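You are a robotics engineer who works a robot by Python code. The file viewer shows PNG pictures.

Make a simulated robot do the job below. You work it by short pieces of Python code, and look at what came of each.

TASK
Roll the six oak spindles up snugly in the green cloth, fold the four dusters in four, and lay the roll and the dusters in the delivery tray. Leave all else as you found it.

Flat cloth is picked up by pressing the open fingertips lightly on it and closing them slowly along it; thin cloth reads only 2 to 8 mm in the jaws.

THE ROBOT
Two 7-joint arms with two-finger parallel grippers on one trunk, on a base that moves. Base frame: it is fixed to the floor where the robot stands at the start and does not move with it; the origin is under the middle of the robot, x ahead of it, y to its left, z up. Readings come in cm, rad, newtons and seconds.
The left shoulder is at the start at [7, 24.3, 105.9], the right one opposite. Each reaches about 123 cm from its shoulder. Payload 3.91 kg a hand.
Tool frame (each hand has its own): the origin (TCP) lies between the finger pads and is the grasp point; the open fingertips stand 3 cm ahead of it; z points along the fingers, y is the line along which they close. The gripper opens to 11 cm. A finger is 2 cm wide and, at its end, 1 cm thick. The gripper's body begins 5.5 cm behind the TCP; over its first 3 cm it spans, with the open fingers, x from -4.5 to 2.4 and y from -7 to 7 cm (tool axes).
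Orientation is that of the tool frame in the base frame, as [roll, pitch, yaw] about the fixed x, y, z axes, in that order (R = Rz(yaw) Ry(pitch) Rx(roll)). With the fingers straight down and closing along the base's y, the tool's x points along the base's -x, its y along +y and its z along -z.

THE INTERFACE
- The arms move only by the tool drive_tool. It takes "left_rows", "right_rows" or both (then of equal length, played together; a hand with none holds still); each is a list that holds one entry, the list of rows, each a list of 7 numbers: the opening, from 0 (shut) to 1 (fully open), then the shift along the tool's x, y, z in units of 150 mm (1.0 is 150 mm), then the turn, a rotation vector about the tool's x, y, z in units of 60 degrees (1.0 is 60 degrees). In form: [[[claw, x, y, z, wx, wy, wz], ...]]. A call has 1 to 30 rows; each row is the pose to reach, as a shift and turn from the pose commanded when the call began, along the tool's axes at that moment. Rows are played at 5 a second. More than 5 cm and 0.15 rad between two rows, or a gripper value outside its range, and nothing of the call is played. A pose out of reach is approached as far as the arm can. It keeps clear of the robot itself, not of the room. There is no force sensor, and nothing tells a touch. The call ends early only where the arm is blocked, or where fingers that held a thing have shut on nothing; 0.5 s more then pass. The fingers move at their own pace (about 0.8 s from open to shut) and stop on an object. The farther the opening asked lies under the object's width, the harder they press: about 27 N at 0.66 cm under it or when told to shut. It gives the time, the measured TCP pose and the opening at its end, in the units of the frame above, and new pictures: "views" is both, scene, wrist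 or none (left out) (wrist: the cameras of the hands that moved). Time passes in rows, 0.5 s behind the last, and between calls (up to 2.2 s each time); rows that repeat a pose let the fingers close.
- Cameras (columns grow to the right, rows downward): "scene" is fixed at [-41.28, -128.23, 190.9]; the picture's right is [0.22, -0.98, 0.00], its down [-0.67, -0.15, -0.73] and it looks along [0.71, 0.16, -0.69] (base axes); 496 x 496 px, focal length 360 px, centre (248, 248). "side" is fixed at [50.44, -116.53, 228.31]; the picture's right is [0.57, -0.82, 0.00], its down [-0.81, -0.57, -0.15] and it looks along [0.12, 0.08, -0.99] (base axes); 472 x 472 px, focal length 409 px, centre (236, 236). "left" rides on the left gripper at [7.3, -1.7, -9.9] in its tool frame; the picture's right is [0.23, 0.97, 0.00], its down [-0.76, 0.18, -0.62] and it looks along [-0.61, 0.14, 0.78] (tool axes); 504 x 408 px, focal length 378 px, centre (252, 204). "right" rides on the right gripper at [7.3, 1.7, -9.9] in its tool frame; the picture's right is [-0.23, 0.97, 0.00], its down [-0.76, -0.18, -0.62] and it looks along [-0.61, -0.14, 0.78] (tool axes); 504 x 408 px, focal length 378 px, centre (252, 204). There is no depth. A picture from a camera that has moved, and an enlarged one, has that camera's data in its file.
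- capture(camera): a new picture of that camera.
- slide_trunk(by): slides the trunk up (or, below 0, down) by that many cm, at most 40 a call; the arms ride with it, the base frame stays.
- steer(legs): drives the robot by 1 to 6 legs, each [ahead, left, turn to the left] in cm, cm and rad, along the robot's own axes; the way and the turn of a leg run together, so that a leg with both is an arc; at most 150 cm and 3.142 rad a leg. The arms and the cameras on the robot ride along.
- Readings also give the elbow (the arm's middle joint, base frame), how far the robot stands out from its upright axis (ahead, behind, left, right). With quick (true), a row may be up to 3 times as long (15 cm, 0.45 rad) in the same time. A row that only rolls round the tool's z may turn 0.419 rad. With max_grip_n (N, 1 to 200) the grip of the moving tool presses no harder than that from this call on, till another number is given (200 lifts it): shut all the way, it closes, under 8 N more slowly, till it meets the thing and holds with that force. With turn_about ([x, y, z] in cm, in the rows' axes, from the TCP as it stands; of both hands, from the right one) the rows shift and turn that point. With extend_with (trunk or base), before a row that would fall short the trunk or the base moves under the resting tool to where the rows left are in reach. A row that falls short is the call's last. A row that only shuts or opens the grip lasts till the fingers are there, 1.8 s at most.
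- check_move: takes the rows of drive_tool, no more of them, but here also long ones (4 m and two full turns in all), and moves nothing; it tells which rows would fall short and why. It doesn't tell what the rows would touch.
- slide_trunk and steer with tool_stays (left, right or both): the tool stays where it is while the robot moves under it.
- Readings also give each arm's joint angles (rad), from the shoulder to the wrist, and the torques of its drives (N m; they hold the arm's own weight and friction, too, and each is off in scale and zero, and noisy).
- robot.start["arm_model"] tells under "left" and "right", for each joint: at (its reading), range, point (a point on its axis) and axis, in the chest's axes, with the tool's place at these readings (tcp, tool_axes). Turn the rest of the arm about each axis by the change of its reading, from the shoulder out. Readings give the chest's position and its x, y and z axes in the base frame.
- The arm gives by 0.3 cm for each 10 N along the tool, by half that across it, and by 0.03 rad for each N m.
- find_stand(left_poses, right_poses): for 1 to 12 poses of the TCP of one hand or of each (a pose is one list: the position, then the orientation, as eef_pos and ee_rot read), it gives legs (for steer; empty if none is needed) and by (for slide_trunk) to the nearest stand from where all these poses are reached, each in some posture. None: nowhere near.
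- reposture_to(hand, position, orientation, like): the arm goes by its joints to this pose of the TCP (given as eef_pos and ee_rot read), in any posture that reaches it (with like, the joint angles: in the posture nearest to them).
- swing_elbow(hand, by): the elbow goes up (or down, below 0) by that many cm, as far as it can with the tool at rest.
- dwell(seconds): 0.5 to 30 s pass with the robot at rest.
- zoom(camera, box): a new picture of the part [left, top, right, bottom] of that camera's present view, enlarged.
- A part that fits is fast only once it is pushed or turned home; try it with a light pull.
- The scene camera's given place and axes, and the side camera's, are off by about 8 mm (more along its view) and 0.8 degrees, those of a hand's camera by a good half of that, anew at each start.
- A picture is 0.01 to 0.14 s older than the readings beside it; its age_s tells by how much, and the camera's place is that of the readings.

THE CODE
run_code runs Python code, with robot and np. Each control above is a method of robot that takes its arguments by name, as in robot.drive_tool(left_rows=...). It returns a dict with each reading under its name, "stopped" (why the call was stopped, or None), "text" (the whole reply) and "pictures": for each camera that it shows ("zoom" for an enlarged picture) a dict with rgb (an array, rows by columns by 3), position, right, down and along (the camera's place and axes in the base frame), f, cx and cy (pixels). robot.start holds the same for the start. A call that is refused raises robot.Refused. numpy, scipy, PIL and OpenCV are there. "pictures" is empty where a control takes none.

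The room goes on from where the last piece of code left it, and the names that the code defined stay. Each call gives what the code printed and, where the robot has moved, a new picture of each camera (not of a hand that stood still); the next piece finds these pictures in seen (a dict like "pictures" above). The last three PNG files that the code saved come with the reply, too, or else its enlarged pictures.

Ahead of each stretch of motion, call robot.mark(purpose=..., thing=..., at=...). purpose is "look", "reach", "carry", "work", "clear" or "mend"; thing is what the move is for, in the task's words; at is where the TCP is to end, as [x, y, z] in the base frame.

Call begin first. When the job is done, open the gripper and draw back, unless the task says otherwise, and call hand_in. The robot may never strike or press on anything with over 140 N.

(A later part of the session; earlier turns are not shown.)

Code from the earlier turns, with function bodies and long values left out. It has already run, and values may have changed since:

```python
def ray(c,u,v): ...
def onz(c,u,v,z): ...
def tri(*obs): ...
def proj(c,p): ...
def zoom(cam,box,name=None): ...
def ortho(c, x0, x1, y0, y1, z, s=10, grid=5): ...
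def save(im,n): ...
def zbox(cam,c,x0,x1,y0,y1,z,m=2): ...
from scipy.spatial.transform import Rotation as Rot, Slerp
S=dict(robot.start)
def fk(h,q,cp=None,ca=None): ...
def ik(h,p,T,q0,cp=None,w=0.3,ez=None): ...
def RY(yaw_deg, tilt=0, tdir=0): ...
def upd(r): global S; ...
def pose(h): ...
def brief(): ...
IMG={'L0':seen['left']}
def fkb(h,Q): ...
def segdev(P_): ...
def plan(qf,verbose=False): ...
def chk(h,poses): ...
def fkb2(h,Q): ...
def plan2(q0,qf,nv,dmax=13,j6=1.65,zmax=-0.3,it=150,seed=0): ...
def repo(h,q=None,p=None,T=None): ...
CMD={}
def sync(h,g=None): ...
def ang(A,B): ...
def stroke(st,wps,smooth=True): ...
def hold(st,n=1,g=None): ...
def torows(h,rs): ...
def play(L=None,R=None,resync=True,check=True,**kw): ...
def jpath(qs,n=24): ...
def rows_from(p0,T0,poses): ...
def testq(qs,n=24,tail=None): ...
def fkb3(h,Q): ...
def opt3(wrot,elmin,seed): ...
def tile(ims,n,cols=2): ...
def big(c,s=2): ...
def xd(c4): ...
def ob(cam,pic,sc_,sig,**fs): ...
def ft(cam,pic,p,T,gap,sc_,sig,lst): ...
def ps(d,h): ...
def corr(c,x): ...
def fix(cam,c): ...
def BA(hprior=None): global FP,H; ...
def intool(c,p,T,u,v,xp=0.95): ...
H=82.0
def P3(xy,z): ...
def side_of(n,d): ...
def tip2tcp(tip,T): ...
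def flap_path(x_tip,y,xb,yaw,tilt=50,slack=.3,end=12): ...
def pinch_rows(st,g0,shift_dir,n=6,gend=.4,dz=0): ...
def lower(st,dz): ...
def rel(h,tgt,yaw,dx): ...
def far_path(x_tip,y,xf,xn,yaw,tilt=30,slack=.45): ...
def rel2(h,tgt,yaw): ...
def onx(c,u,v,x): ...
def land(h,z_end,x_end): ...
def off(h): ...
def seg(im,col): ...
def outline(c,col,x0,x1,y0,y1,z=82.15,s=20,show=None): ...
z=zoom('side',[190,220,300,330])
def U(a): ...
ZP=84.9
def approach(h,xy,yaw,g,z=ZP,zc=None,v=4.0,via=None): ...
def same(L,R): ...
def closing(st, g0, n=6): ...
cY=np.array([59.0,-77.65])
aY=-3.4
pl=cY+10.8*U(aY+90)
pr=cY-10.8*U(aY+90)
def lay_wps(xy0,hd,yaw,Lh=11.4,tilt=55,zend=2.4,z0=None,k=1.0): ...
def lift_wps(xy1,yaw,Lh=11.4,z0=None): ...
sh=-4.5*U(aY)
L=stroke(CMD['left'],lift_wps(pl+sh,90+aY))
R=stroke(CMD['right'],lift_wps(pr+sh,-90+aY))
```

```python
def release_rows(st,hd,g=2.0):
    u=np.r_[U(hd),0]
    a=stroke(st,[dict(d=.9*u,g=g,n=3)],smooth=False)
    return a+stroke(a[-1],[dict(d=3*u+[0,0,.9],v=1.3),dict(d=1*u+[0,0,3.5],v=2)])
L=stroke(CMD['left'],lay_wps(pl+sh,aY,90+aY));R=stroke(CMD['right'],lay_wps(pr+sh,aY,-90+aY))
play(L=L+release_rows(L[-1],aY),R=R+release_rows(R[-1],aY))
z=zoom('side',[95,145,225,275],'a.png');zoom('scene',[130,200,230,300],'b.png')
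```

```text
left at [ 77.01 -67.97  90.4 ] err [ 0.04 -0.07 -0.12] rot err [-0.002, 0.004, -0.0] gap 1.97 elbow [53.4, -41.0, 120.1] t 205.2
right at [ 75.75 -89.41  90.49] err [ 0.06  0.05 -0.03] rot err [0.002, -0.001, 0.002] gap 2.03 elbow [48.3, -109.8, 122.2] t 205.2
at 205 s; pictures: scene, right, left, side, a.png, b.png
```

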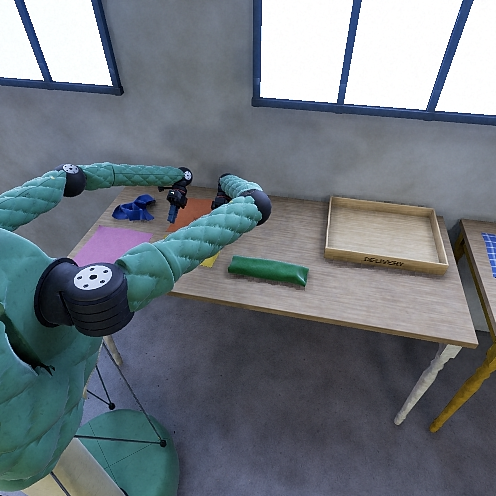

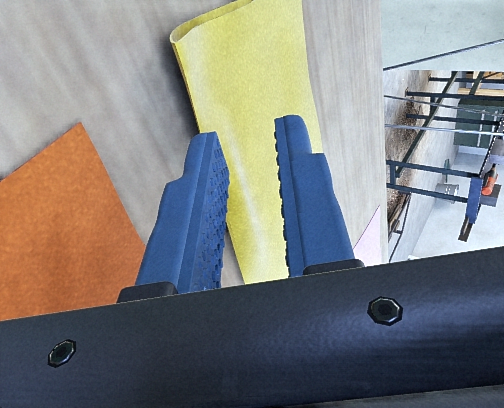

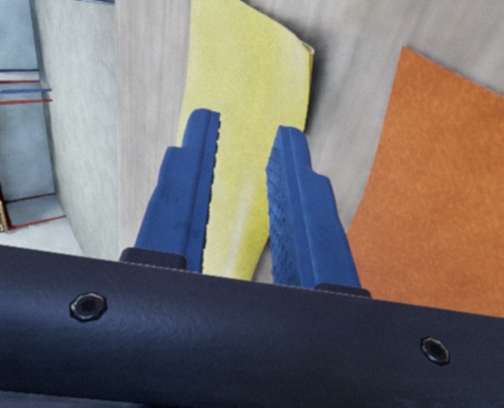

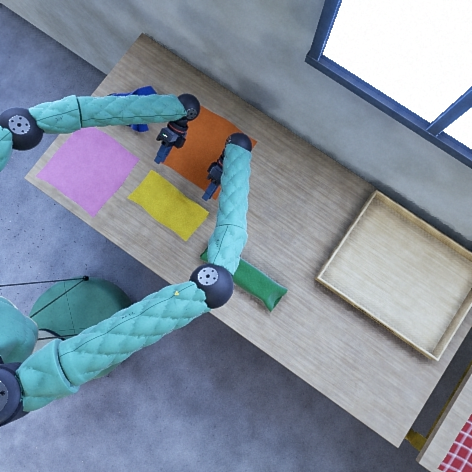

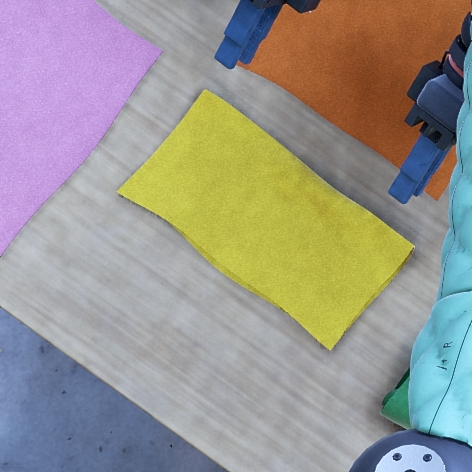

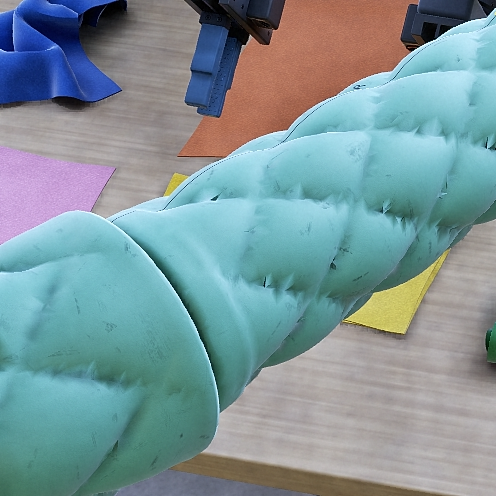

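```python
Y2=outline(fix('side',z),'yellow',52,76,-96,-60,z=82.25,show='a.png')
def lean(yaw,t):  # wrist leans toward the camera side (tool +x)
    return RY(yaw,t,yaw)
def chk2(Lp,Rp):
    try: return robot.check_move(left_rows=[rows_from(*pose('left'),[(p,T,.4) for p,T in Lp])],right_rows=[rows_from(*pose('right'),[(p,T,.4) for p,T in Rp])])['text']
    except robot.Refused as ex: return 'REF '+str(ex)
c=Y2['c'];a=Y2['a']
for sep in(10.4,):
  for t in(0,5,8,12,16,20):
    TL=lean(a,t);TR=lean(a+180,t)
    pL=tip2tcp(P3(c+sep/2*U(a),82),TL);pR=tip2tcp(P3(c-sep/2*U(a),82),TR)
    print(sep,t,chk2([(pL+[6,6,6],RY(40)),(pL+[3,0,4],TL),(pL,TL)],[(pR+[-3,-8,6],RY(-140)),(pR+[-3,0,4],TR),(pR,TR)])[:150])
```

```text
yellow centre [ 64.36 -78.25] area 357.6 rect 27.5 14.0 ang -2.7 corners FL,FR,NR,NL [ 71.53 -65.22] [ 70.28 -91.97] [ 57.17 -91.08] [ 58.02 -64.22]
10.4 0 every row is in reach
10.4 5 every row is in reach
10.4 8 every row is in reach
10.4 12 every row is in reach
10.4 16 every row is in reach
10.4 20 every row is in reach
at 205 s; pictures: scene, side, a.png
```

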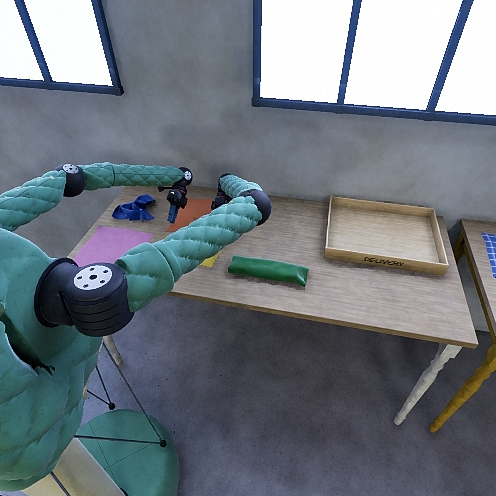

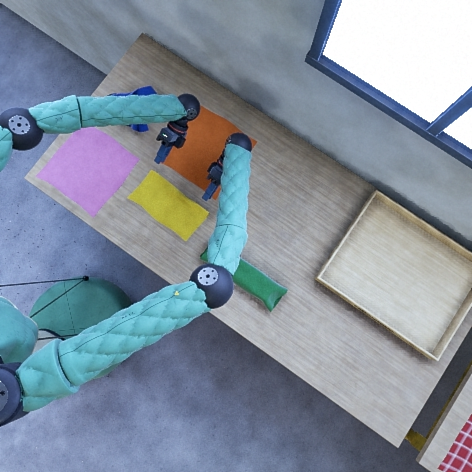

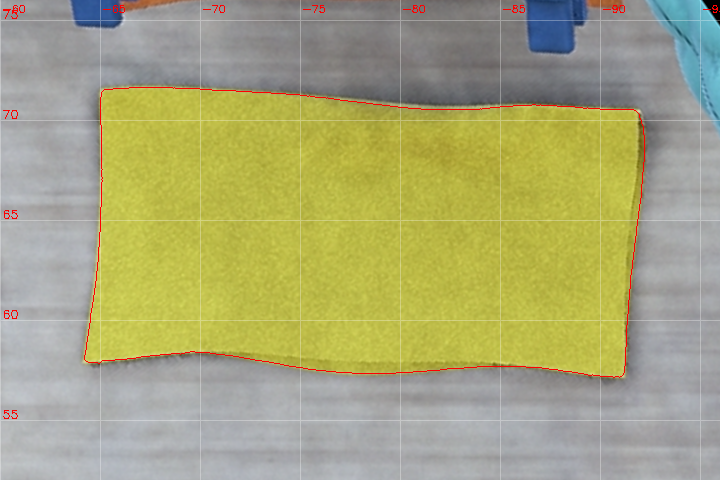

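```python
for sep in(9.5,8,5,2):
    t=0;TL=lean(a,t);TR=lean(a+180,t)
    pL=tip2tcp(P3(c+sep/2*U(a),82),TL);pR=tip2tcp(P3(c-sep/2*U(a),82),TR)
    print(sep,t,chk2([(pL+[6,6,6],RY(40)),(pL+[3,0,4],TL),(pL,TL)],[(pR+[-3,-8,6],RY(-140)),(pR+[-3,0,4],TR),(pR,TR)])[:250])
zz=zoom('side',[140,80,270,210],'a.png');print(zz['f'],np.linalg.norm(fk('left',np.array(S['left_joint angles']))[2][5]-zz['position']))
```

```text
9.5 0 every row is in reach
8 0 every row is in reach
5 0 left hand would fall short: row 3 (row 3: the arm would meet the other arm; short by 2.7 cm and 0.0 rad; another posture of the arm reaches the last pose; with extend_with the robot looks for a place from which the rows are in reach)
right hand would
2 0 left hand would fall short: row 2 (row 2: the arm would meet the other arm; short by 0.7 cm and 0.07 rad; another posture of the arm reaches the last pose; with extend_with the robot looks for a place from which the rows are in reach)
right hand woul
1486.3 141.23179530814534
at 205 s; pictures: scene, side, a.png
```

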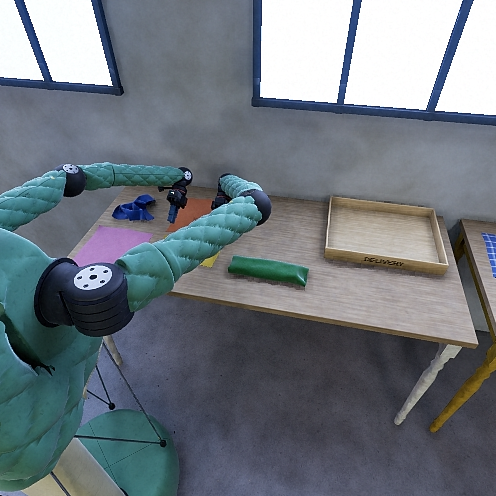

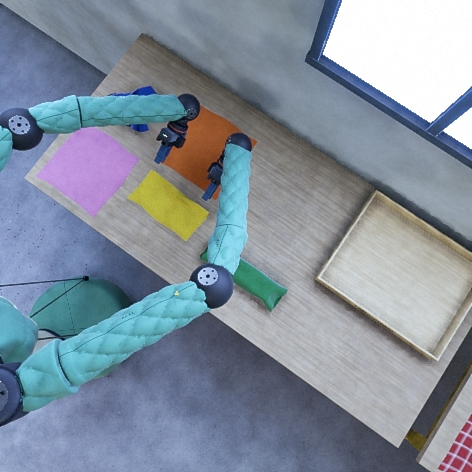

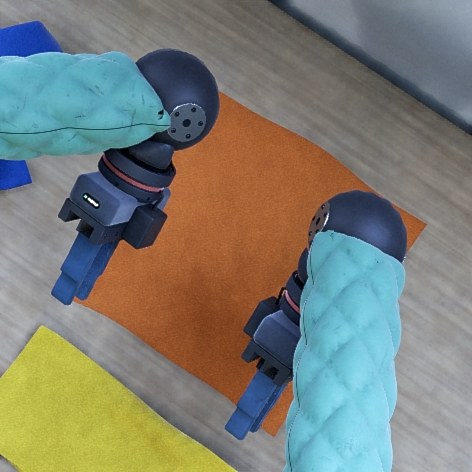

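```python
LEAN=8
def pair_pose(c,a,sep,ztip,t=LEAN,tilt=0,hd=0):
    """left hand at +a end, right at -a end; cameras outward; optional common tilt toward hd"""
    out=[]
    Rt=Rot.from_rotvec(np.r_[U(hd+90),0]*np.radians(tilt)).as_matrix()
    for s,yaw in((1,a),(-1,a+180)):
        T=Rt@lean(yaw,t);out.append((tip2tcp(P3(np.array(c)+s*sep/2*U(a),ztip),T),T))
    return out
c2=np.array([63.9,-78.3]);a2=-3.3;sep=10.85
robot.mark(purpose='reach',thing='yellow duster, second fold line',at=[58,-78,85])
(pL,TL),(pR,TR)=pair_pose(c2,a2,sep,82.1)
L=stroke(CMD['left'],[dict(p=pL+[3,2,5],T=TL,g=5,n=15),dict(p=pL+[0,0,1.6],n=3)])
R=stroke(CMD['right'],[dict(p=pR+[-2.5,-5,5],T=TR,g=5,n=15),dict(p=pR+[0,0,1.6],n=3)])
play(L=L,R=R)
l=robot.capture(camera='left')['pictures']['left'];r=robot.capture(camera='right')['pictures']['right']
tile([ortho(fix('left',l),62,76,-86,-72,82.2,35,grid=1),ortho(fix('right',r),52,66,-85,-71,82.2,35,grid=1)],'a.png')
```

```text
left at [ 69.67 -78.65  86.78] err [-0.06 -0.01  0.11] rot err [0.0, -0.006, 0.002] gap 5.08 elbow [54.0, -35.3, 125.4] t 209.7
right at [ 57.99 -78.    86.69] err [-0.08 -0.04  0.02] rot err [0.002, -0.0, 0.0] gap 5.05 elbow [42.0, -119.7, 130.3] t 209.7
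at 210 s; pictures: scene, right, left, side, a.png
```

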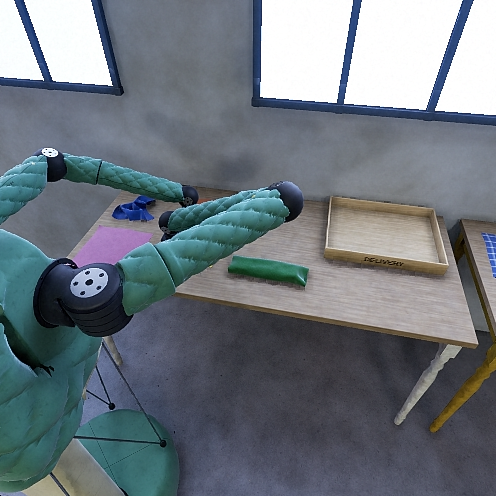

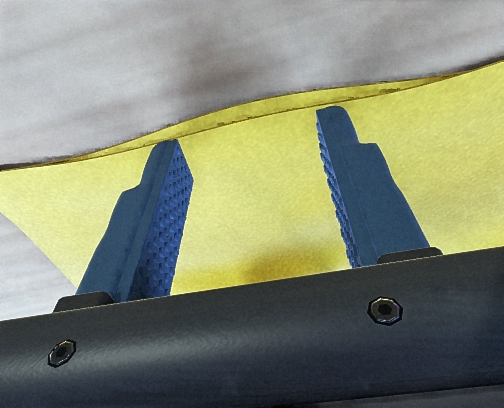

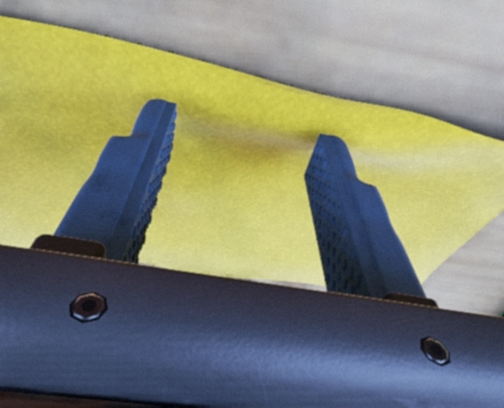

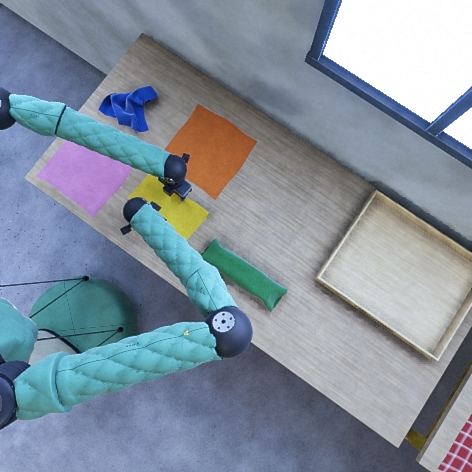

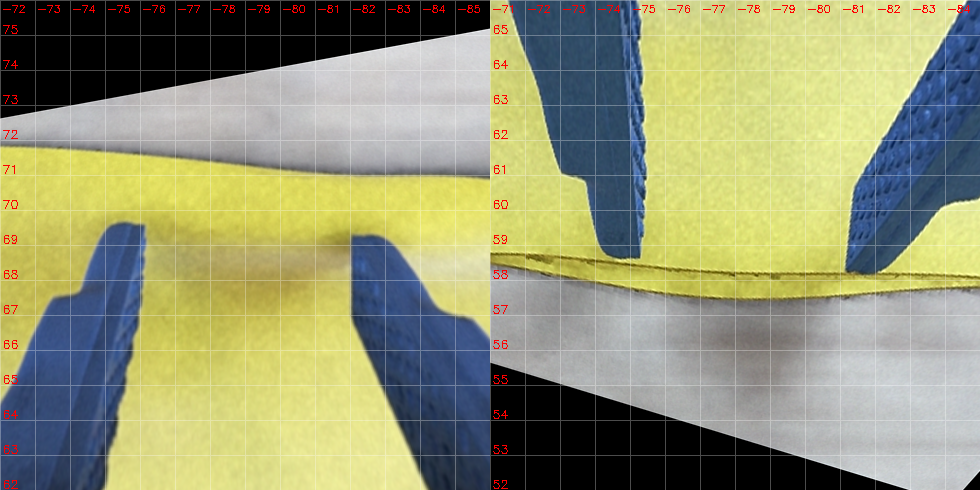

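```python
c2=np.array([64.13,-78.3]);sep=11.1
(pL,TL),(pR,TR)=pair_pose(c2,a2,sep,82.08)
L=stroke(CMD['left'],[dict(p=pL,T=TL,v=.7)]);R=stroke(CMD['right'],[dict(p=pR+[0,0,-.05],T=TR,v=.7)]);L,R=same(L,R)
robot.mark(purpose='work',thing='yellow duster: second fold',at=[62,-84,98])
play(L=L+closing(L[-1],5),R=R+closing(R[-1],5),resync=False)
tile([zoom('left',[110,0,390,227])['rgb'],zoom('right',[110,0,390,227])['rgb']],'a.png')
```

```text
left at [ 70.14 -78.63  85.29] err [0.05 0.01 0.26] rot err [0.0, 0.01, -0.0] gap 0.23 elbow [54.0, -35.8, 123.9] t 218.8
right at [ 58.25 -77.93  85.23] err [0.08 0.03 0.25] rot err [0.006, 0.001, 0.001] gap 0.38 elbow [42.2, -119.5, 129.2] t 218.8
at 219 s; pictures: scene, right, left, side, a.png
```

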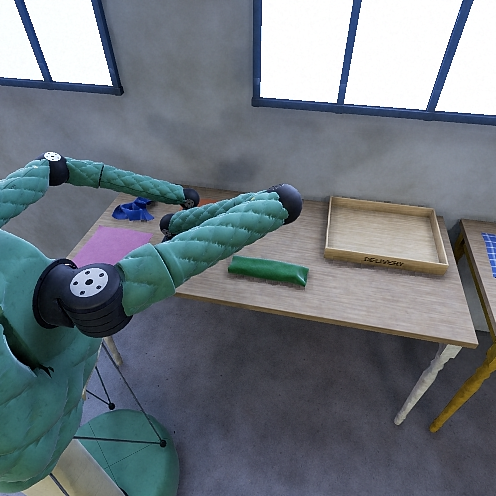

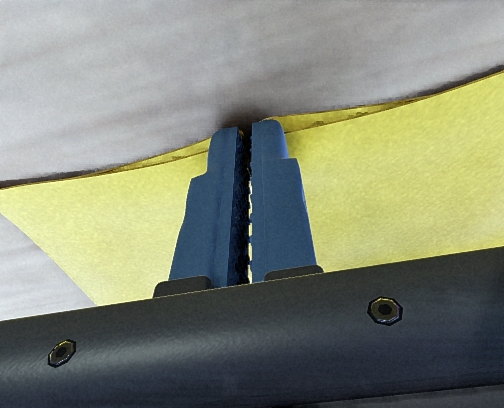

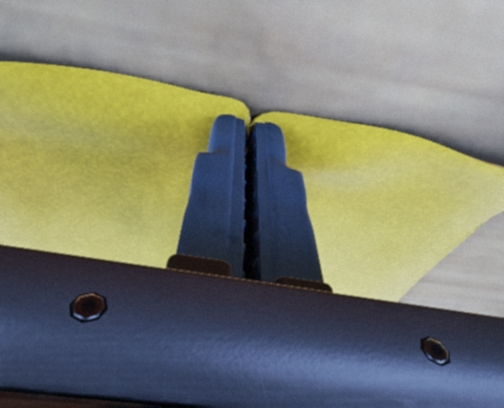

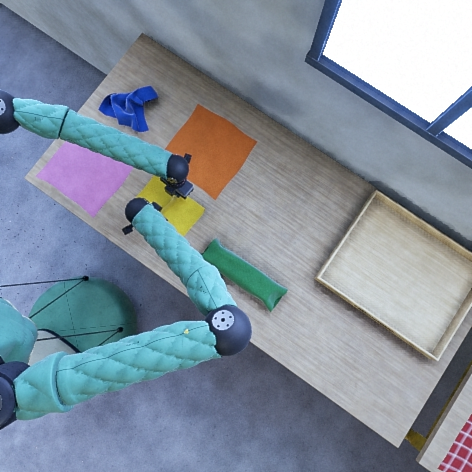

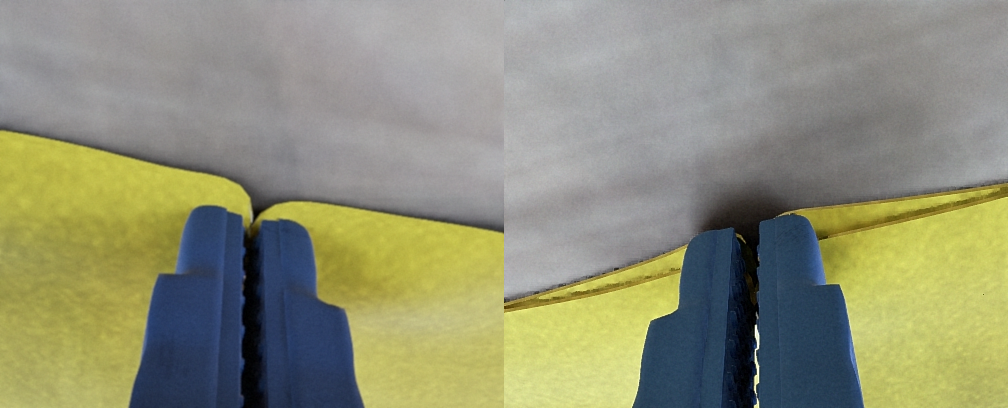

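```python
W=[dict(d=[0,0,2],v=1.2),dict(d=[0,0,11.2],v=2.4)]
play(L=stroke(CMD['left'],W),R=stroke(CMD['right'],W))
tile([zoom('left',[110,0,390,227])['rgb'],zoom('right',[110,0,390,227])['rgb']],'a.png')
zoom('scene',[130,200,230,300],'b.png');zoom('side',[120,160,220,260],'c.png')
```

```text
left at [ 70.19 -78.56  98.19] err [ 0.1   0.08 -0.04] rot err [0.0, 0.01, -0.0] gap 0.23 elbow [53.9, -33.7, 131.8] t 221.1
right at [ 58.25 -77.95  98.2 ] err [0.08 0.01 0.02] rot err [-0.002, -0.0, -0.0] gap 0.38 elbow [39.6, -121.6, 136.2] t 221.1
at 223 s; pictures: scene, right, left, side, a.png, b.png, c.png
```

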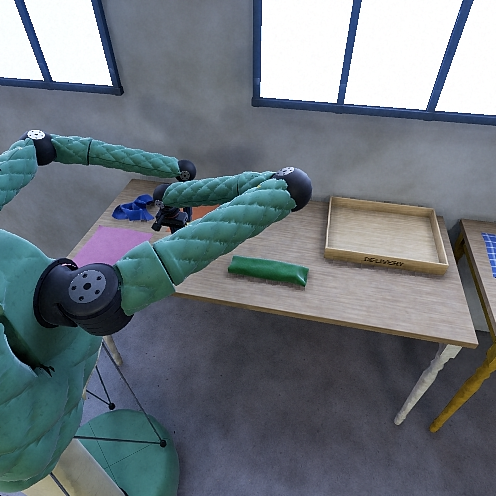

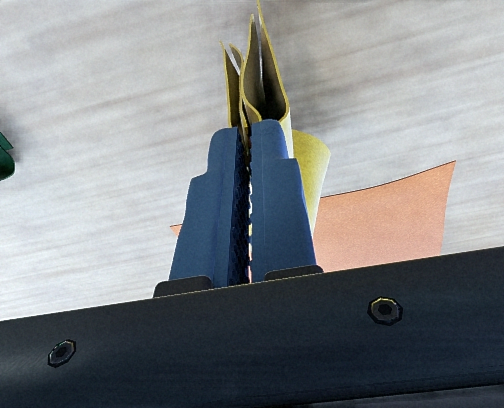

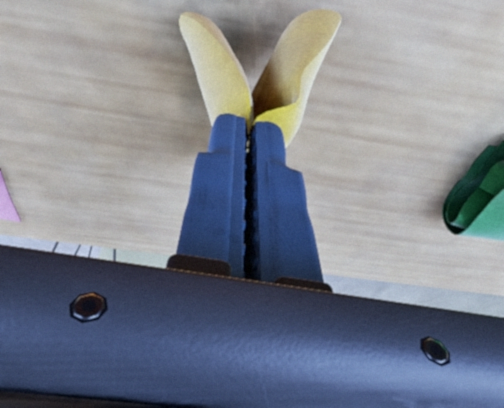

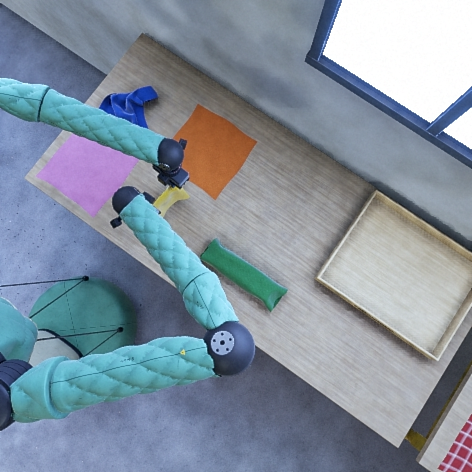

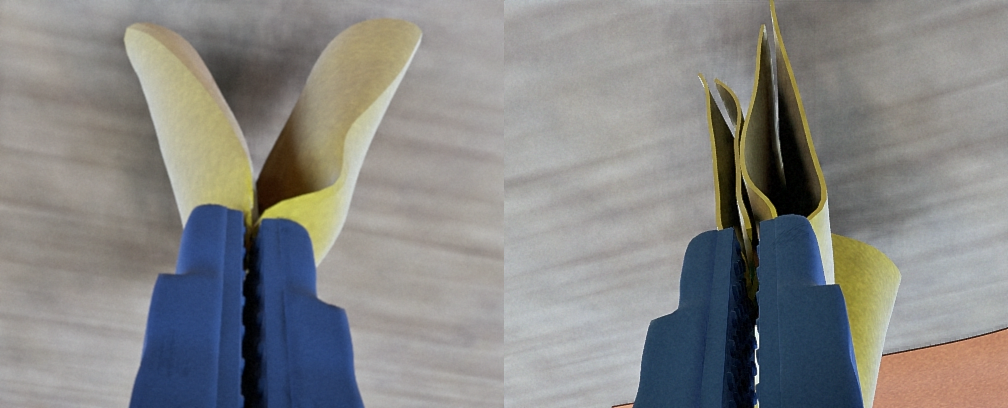

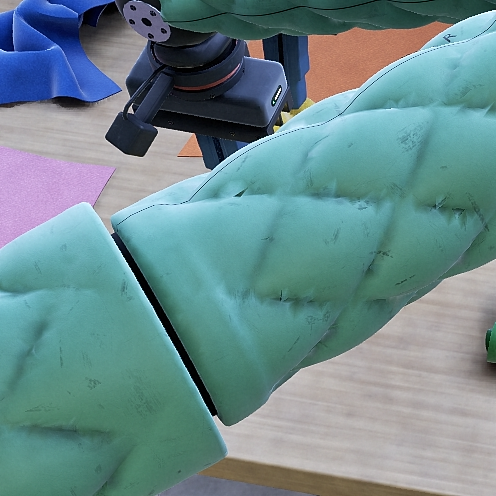

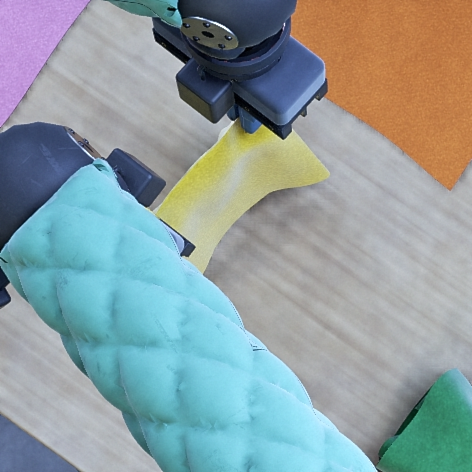

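```python
def pair_stroke(keys,g=None):
    """keys: (centre xy, heading, sep, ztip, tilt, hd, n)"""
    WL=[];WR=[]
    for c,a,sp,z,tl,hd,n in keys:
        (pL,TL),(pR,TR)=pair_pose(c,a,sp,z,tilt=tl,hd=hd);WL.append(dict(p=pL,T=TL,n=n));WR.append(dict(p=pR,T=TR,n=n))
    return stroke(CMD['left'],WL),stroke(CMD['right'],WR)
def lay_keys(c0,a,sep,hd,Lh=11.2,tilt=55,zend=2.5,z0=None):
    z0=H if z0 is None else z0
    return [(np.array(c0)+s*U(hd),a,sep,z0+z,tilt*f,hd,n) for s,z,f,n in((2,Lh-.3,.08,1.5),(7,Lh-2.2,.28,2.6),(11,Lh*.55,.55,2.4),(14.5,zend+1.3,.85,2.4),(17,zend,1,2))]
def turn_keys(c0,a0,c1,a1,sep,z0,z1,n=None,m=6):
    n=n or abs(a1-a0)/7.4
    return [(np.array(c0)+(np.array(c1)-np.array(c0))*i/m,a0+(a1-a0)*i/m,sep,z0+(z1-z0)*i/m,0,0,n/m) for i in range(1,m+1)]
c3=np.array([49.5,-79.0])
L,R=pair_stroke(turn_keys(c2,a2,c3,90,sep,95.25,95.0)+[(c3,90,sep,94.8,0,0,1)]+lay_keys(c3,90,sep,0))
print(len(L))
play(L=L,R=R,resync=False)
zoom('side',[110,150,210,250],'c.png')
```

```text
27
left at [ 68.95 -73.12  86.25] err [ 0.02 -0.09  0.05] rot err [-0.003, -0.01, -0.001] gap 0.23 elbow [52.9, -34.7, 116.7] t 228.8
right at [ 68.86 -84.94  86.19] err [-0.07  0.03 -0.01] rot err [-0.001, 0.001, -0.003] gap 0.35 elbow [47.3, -111.8, 123.4] t 228.8
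at 229 s; pictures: scene, right, left, side, c.png
```

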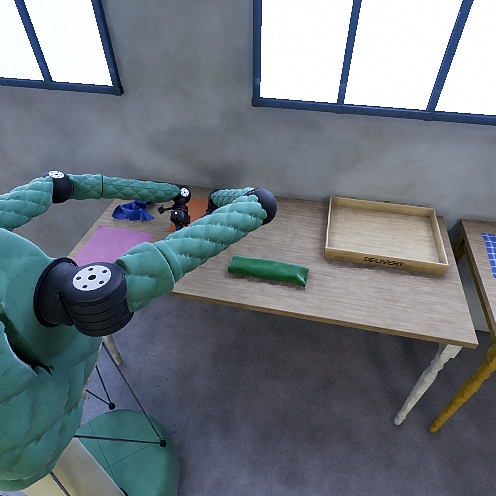

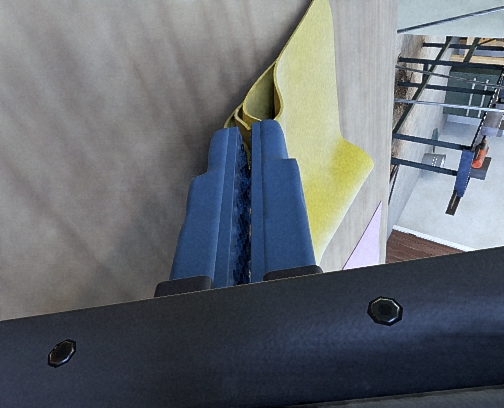

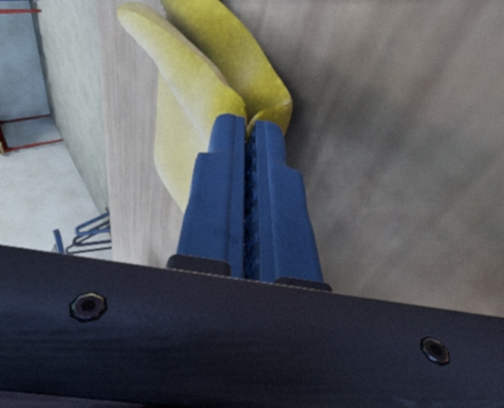

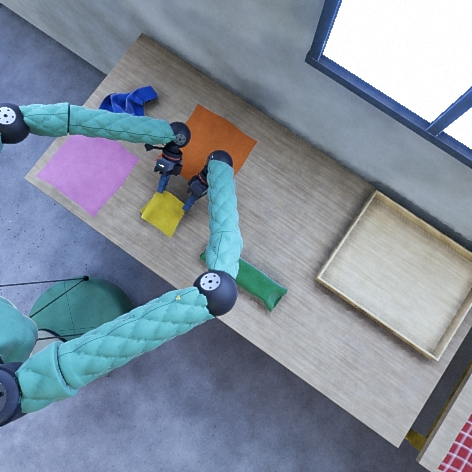

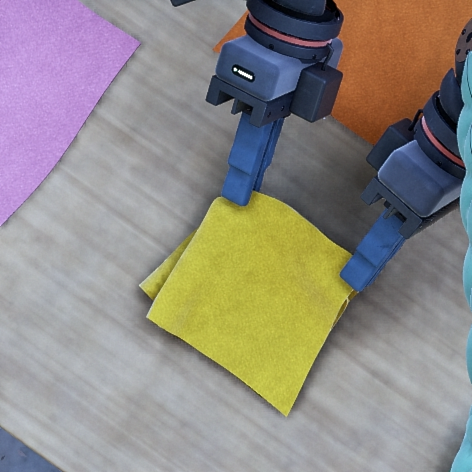

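```python
cO=np.array([89.6,-77.75]);aO=0.9
pl=cO+10.8*U(aO+90);pr=cO-10.8*U(aO+90)
def release2(st,hd,g=2.2):
    u=np.r_[U(hd),0]
    a=stroke(st,[dict(d=.9*u,g=g,n=3)],smooth=False)
    return a,[dict(d=3.2*u+[0,0,.9],v=1.3)]
robot.mark(purpose='reach',thing='orange duster',at=list(P3(pr,ZP)))
a1,w1=release2(CMD['left'],0);a2_,w2=release2(CMD['right'],0)
L=a1+stroke(a1[-1],w1+[dict(p=P3(pl+[-3,0],89.5),T=RY(90+aO,10,0),g=4.5,n=7),dict(p=P3(pl,86.3),T=RY(90+aO),n=3)])
R=a2_+stroke(a2_[-1],w2+[dict(p=P3(pr+[-3,0],89.5),T=RY(-90+aO,10,0),g=4.5,n=7),dict(p=P3(pr,86.3),T=RY(-90+aO),n=3)])
play(L=L,R=R)
z=zoom('side',[125,175,205,255],'a.png');zoom('scene',[150,230,230,300],'b.png')
Y4=outline(fix('side',z),'yellow',48,74,-92,-66,z=82.6,show='c.png')
```

```text
left at [ 89.49 -66.95  86.37] err [0.06 0.   0.07] rot err [-0.004, -0.004, 0.002] gap 4.52 elbow [54.1, -35.4, 126.1] t 233.3
right at [ 89.78 -88.59  86.17] err [ 0.01 -0.04 -0.13] rot err [0.005, 0.002, 0.0] gap 4.55 elbow [48.69, -109.7, 128.1] t 233.3
yellow centre [ 61.68 -78.54] area 176.5 rect 13.5 15.0 ang 0.5 corners FL,FR,NR,NL [ 68.12 -72.92] [ 68.47 -84.53] [ 55.33 -86.12] [ 55.33 -72.47]
at 233 s; pictures: scene, right, left, side, a.png, b.png, c.png
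```

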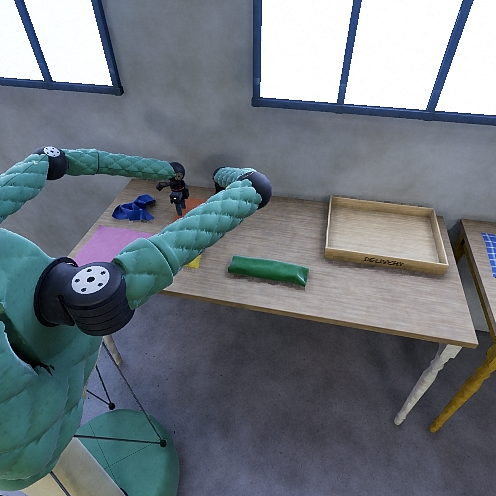

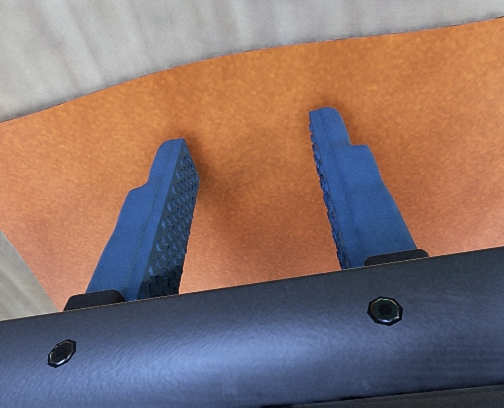

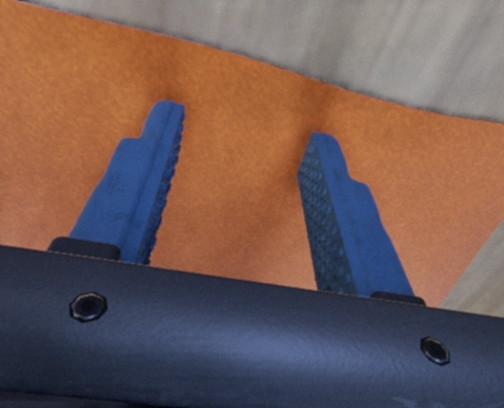

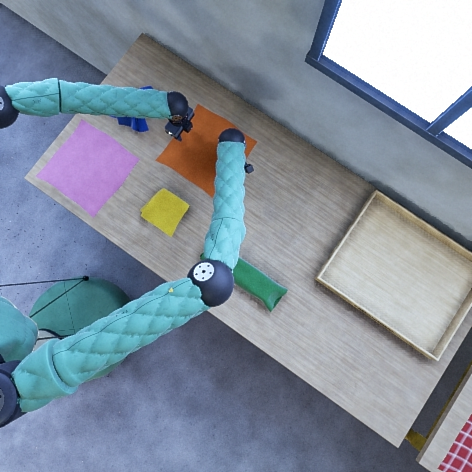

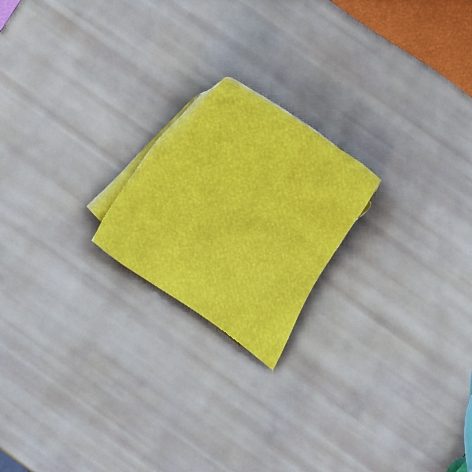

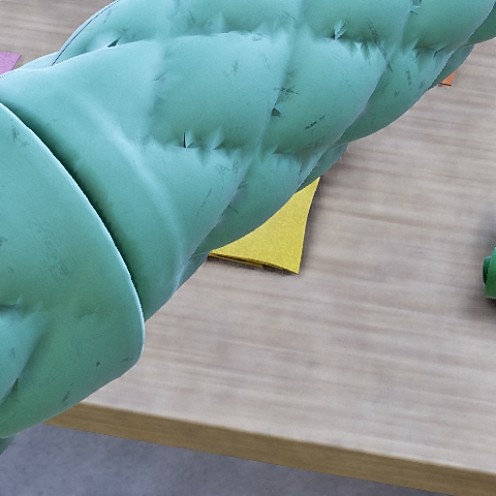

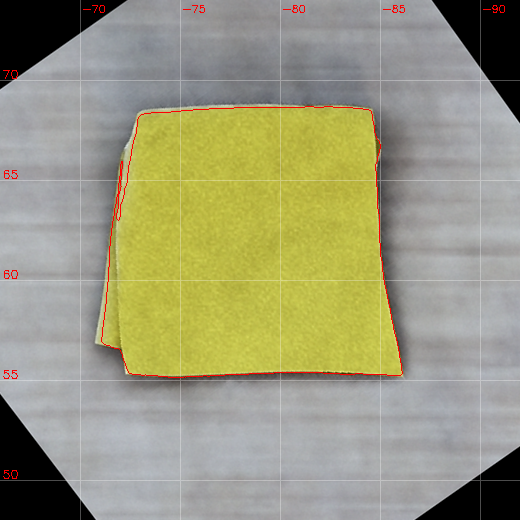

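```python
upd(robot.steer(legs=[[9.5,0,0]],tool_stays='both'));brief();sync('left');sync('right')
def pinch2(pL,TL,pR,TR,g):
    L=stroke(CMD['left'],[dict(p=pL,T=TL,v=.7)]);R=stroke(CMD['right'],[dict(p=pR,T=TR,v=.7)]);L,R=same(L,R)
    def cl(st,n=6): return [(st[0],st[1],g*(1-i/n)) for i in range(1,n+1)]
    play(L=L+cl(L[-1]),R=R+cl(R[-1]),resync=False)
robot.mark(purpose='work',thing='orange duster: first fold',at=[84,-88,86])
pinch2(P3(pl,ZP),RY(90+aO),P3(pr,ZP),RY(-90+aO),4.5)
sh=10*U(aO)
for h,p,y in(('left',pl,90+aO),('right',pr,-90+aO)): chk(h,[(P3(p+sh,98.3),RY(y))]+[(w['p'],w['T']) for w in lay_wps(p+sh,180+aO,y,tilt=52)])
```

```text
t 235.9 stopped None base [2.3, -60.68, 0.008]
  left [89.42, -66.96, 86.53] [3.136, 0.004, 1.588] gap 4.52 elbow [63.2, -30.3, 130.4] q [1.658, 0.161, -2.149, 1.316, 1.812, -1.042, -0.496]
  right [89.62, -88.56, 86.35] [3.14, 0.005, -1.555] gap 4.55 elbow [54.4, -115.7, 130.9] q [1.693, 0.672, -2.183, 1.494, 1.719, -1.038, -0.822]
left at [ 89.45 -66.97  85.17] err [ 0.02 -0.02  0.27] rot err [0.004, 0.004, -0.003] gap 0.26 elbow [63.3, -30.7, 129.1] t 240.1
right at [ 89.84 -88.53  85.13] err [0.07 0.02 0.23] rot err [0.002, 0.0, -0.005] gap 0.23 elbow [54.7, -115.3, 130.0] t 240.1
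{'stopped': None, 'text': 'every row is in reach', 'every row is in reach': ''}
{'stopped': None, 'text': 'every row is in reach', 'every row is in reach': ''}
at 240 s; pictures: scene, right, left, side
```

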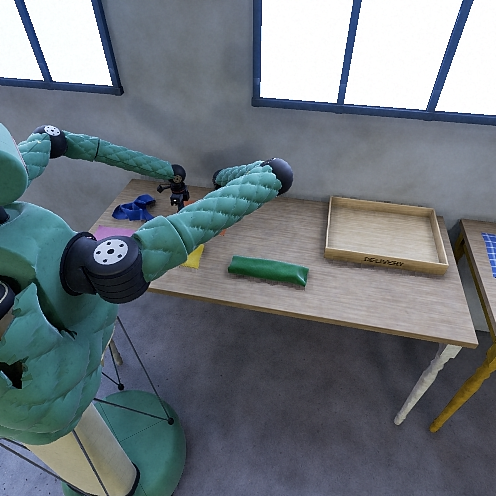

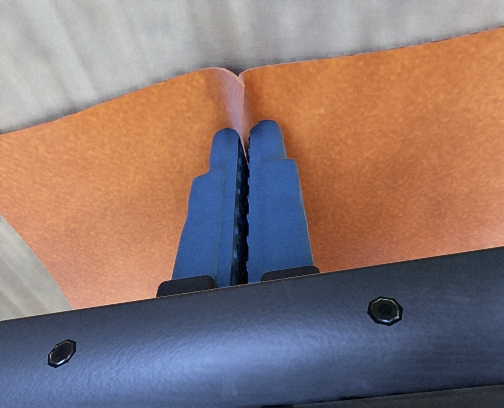

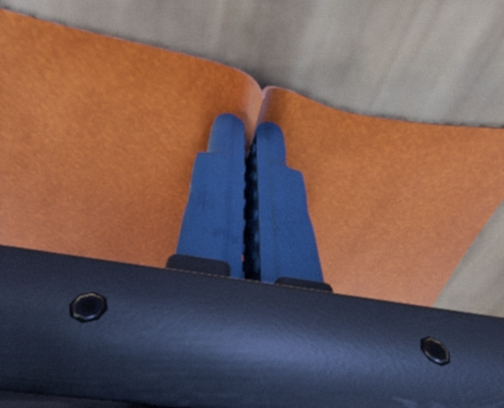

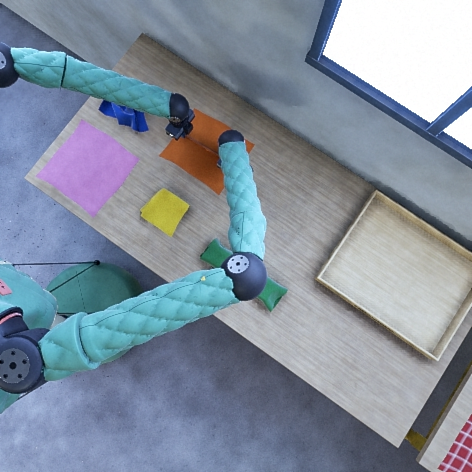

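```python
L=stroke(CMD['left'],lift_wps(pl+sh,90+aO));R=stroke(CMD['right'],lift_wps(pr+sh,-90+aO))
L+=hold(L[-1],1);R+=hold(R[-1],1)
L+=stroke(L[-1],lay_wps(pl+sh,180+aO,90+aO,tilt=52));R+=stroke(R[-1],lay_wps(pr+sh,180+aO,-90+aO,tilt=52))
print(len(L));play(L=L,R=R,resync=False)
play(L=release_rows(CMD['left'],180+aO),R=release_rows(CMD['right'],180+aO))
z=zoom('side',[150,95,270,215],'a.png')
O2=outline(fix('side',z),'orange',78,104,-96,-60,z=82.25,show='c.png')
```

```text
25
left at [ 82.61 -67.06  86.23] err [ 0.04 -0.   -0.02] rot err [-0.003, -0.0, -0.004] gap 0.26 elbow [62.6, -25.8, 126.9] t 245.7
right at [ 82.9  -88.64  86.22] err [-0.01  0.02 -0.03] rot err [0.002, -0.003, -0.002] gap 0.23 elbow [45.0, -126.1, 123.6] t 245.7
left at [ 77.72 -67.1   90.62] err [ 0.05  0.04 -0.03] rot err [-0.002, 0.003, -0.002] gap 1.94 elbow [62.2, -24.5, 129.6] t 248.4
right at [ 78.06 -88.76  90.54] err [ 0.05 -0.03 -0.11] rot err [0.003, 0.0, -0.002] gap 2.06 elbow [41.9, -128.6, 125.5] t 248.4
orange centre [ 89.91 -77.83] area 351.3 rect 14.1 27.8 ang 0.2 corners FL,FR,NR,NL [ 96.03 -63.83] [ 96.58 -90.78] [ 82.97 -91.47] [ 83.03 -64.47]
at 248 s; pictures: scene, right, left, side, a.png, c.png
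```

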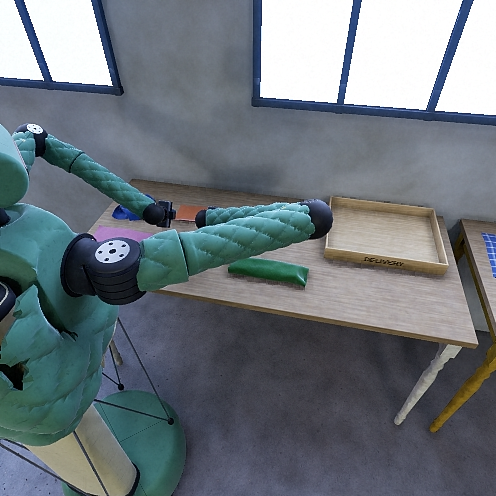

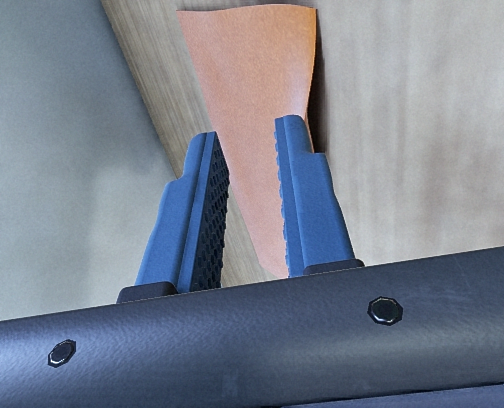

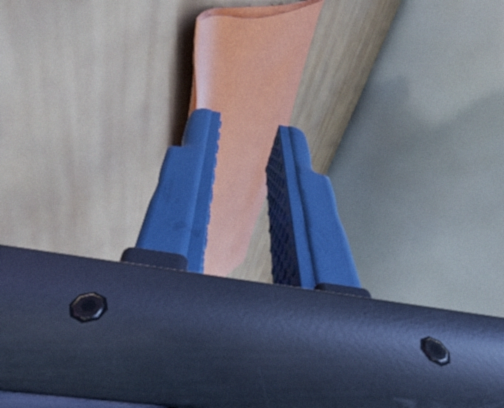

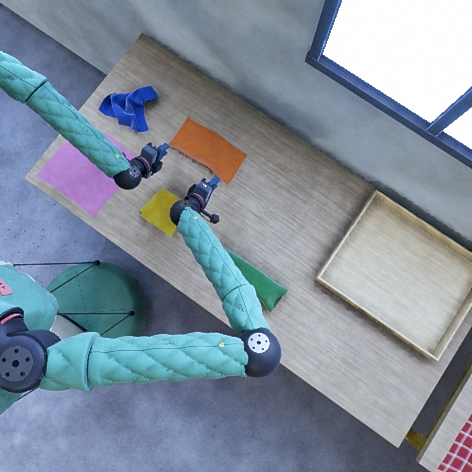

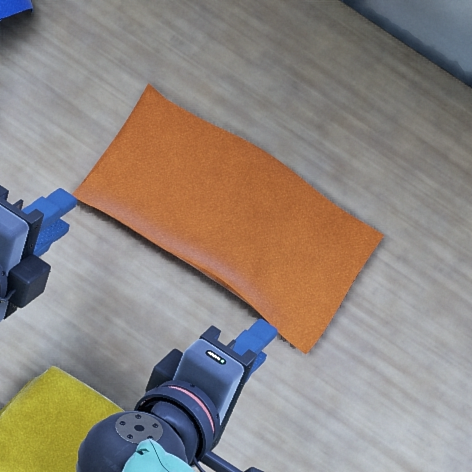

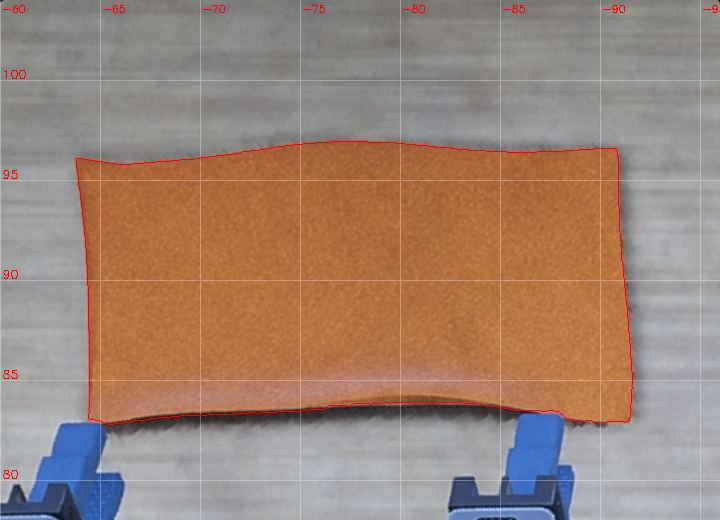

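```python
c2=np.array([89.95,-77.72]);a2=181.2;sep=9.9
robot.mark(purpose='reach',thing='orange duster, second fold line',at=[95,-77.6,85])
(pL,TL),(pR,TR)=pair_pose(c2,a2,sep,82.1)
L=stroke(CMD['left'],[dict(p=pL+[-3,3,5],T=TL,g=5,n=15),dict(p=pL+[0,0,1.8],n=3)])
R=stroke(CMD['right'],[dict(p=pR+[1.5,-4,5],T=TR,g=5,n=15),dict(p=pR+[0,0,1.8],n=3)])
play(L=L,R=R)
l=robot.capture(camera='left')['pictures']['left'];r=robot.capture(camera='right')['pictures']['right']
tile([ortho(fix('left',l),78,92,-85,-71,82.3,35,grid=1),ortho(fix('right',r),88,102,-85,-71,82.2,35,grid=1)],'a.png')
```

```text
left at [ 84.57 -77.79  86.8 ] err [-0.01  0.04 -0.07] rot err [0.002, -0.0, 0.002] gap 5.05 elbow [61.6, -31.9, 113.4] t 253.2
right at [ 95.3  -77.59  86.84] err [-0.02  0.02 -0.03] rot err [-0.004, 0.001, 0.001] gap 5.05 elbow [60.4, -104.8, 127.7] t 253.2
at 253 s; pictures: scene, right, left, side, a.png
```

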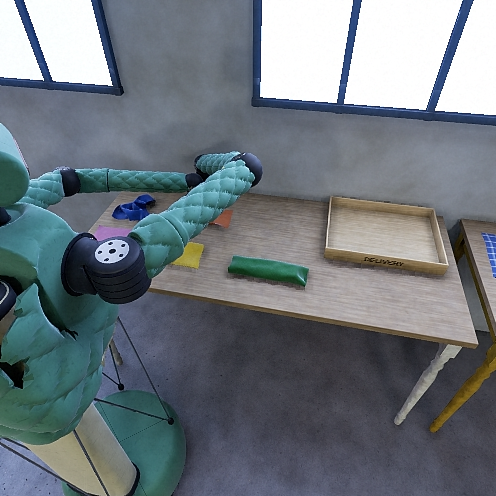

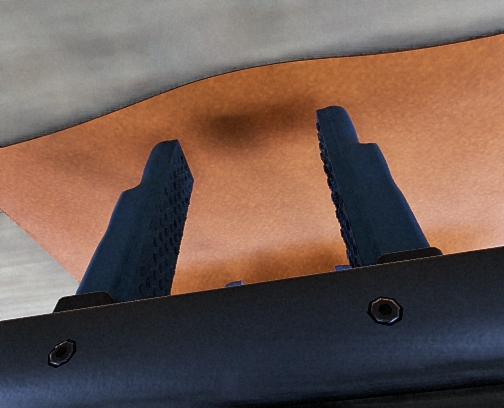

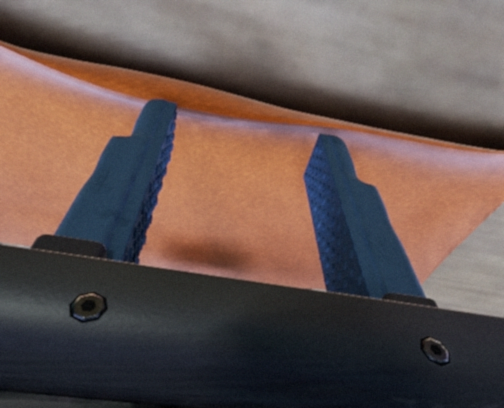

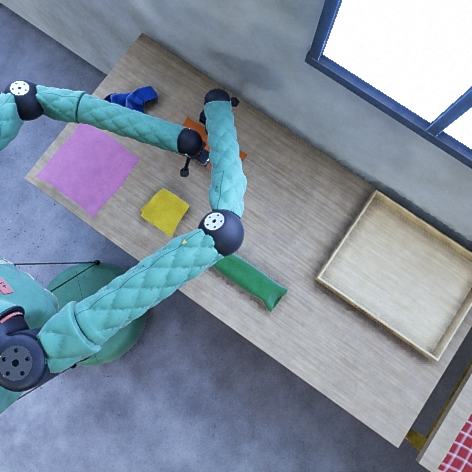

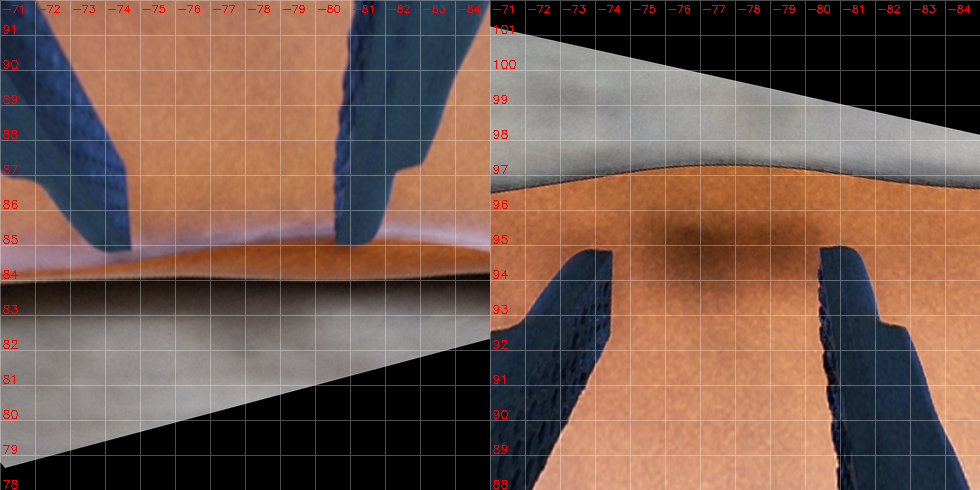

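```python
c2=np.array([90.07,-77.72]);sep=9.7
(pL,TL),(pR,TR)=pair_pose(c2,a2,sep,82.08)
robot.mark(purpose='work',thing='orange duster: second fold',at=[84,-84,86])
pinch2(pL,TL,pR,TR,5)
W=[dict(d=[0,0,3.2],v=1.2)]
play(L=stroke(CMD['left'],W),R=stroke(CMD['right'],W),resync=False)
tile([zoom('left',[110,0,390,227])['rgb'],zoom('right',[110,0,390,227])['rgb']],'a.png')
```

```text
left at [ 84.86 -77.82  85.44] err [0.06 0.01 0.39] rot err [0.007, -0.003, -0.0] gap 0.84 elbow [61.4, -32.4, 112.7] t 258.1
right at [ 95.34 -77.63  85.32] err [ 0.   -0.02  0.27] rot err [0.004, -0.002, 0.002] gap 0.26 elbow [60.5, -104.4, 126.7] t 258.1
left at [ 84.77 -77.9   88.31] err [-0.03 -0.07  0.06] rot err [0.006, -0.003, -0.001] gap 0.26 elbow [61.7, -31.9, 113.9] t 259.8
right at [ 95.31 -77.66  88.29] err [-0.03 -0.05  0.04] rot err [0.004, -0.002, 0.002] gap 0.26 elbow [60.2, -105.2, 128.6] t 259.8
at 260 s; pictures: scene, right, left, side, a.png
```

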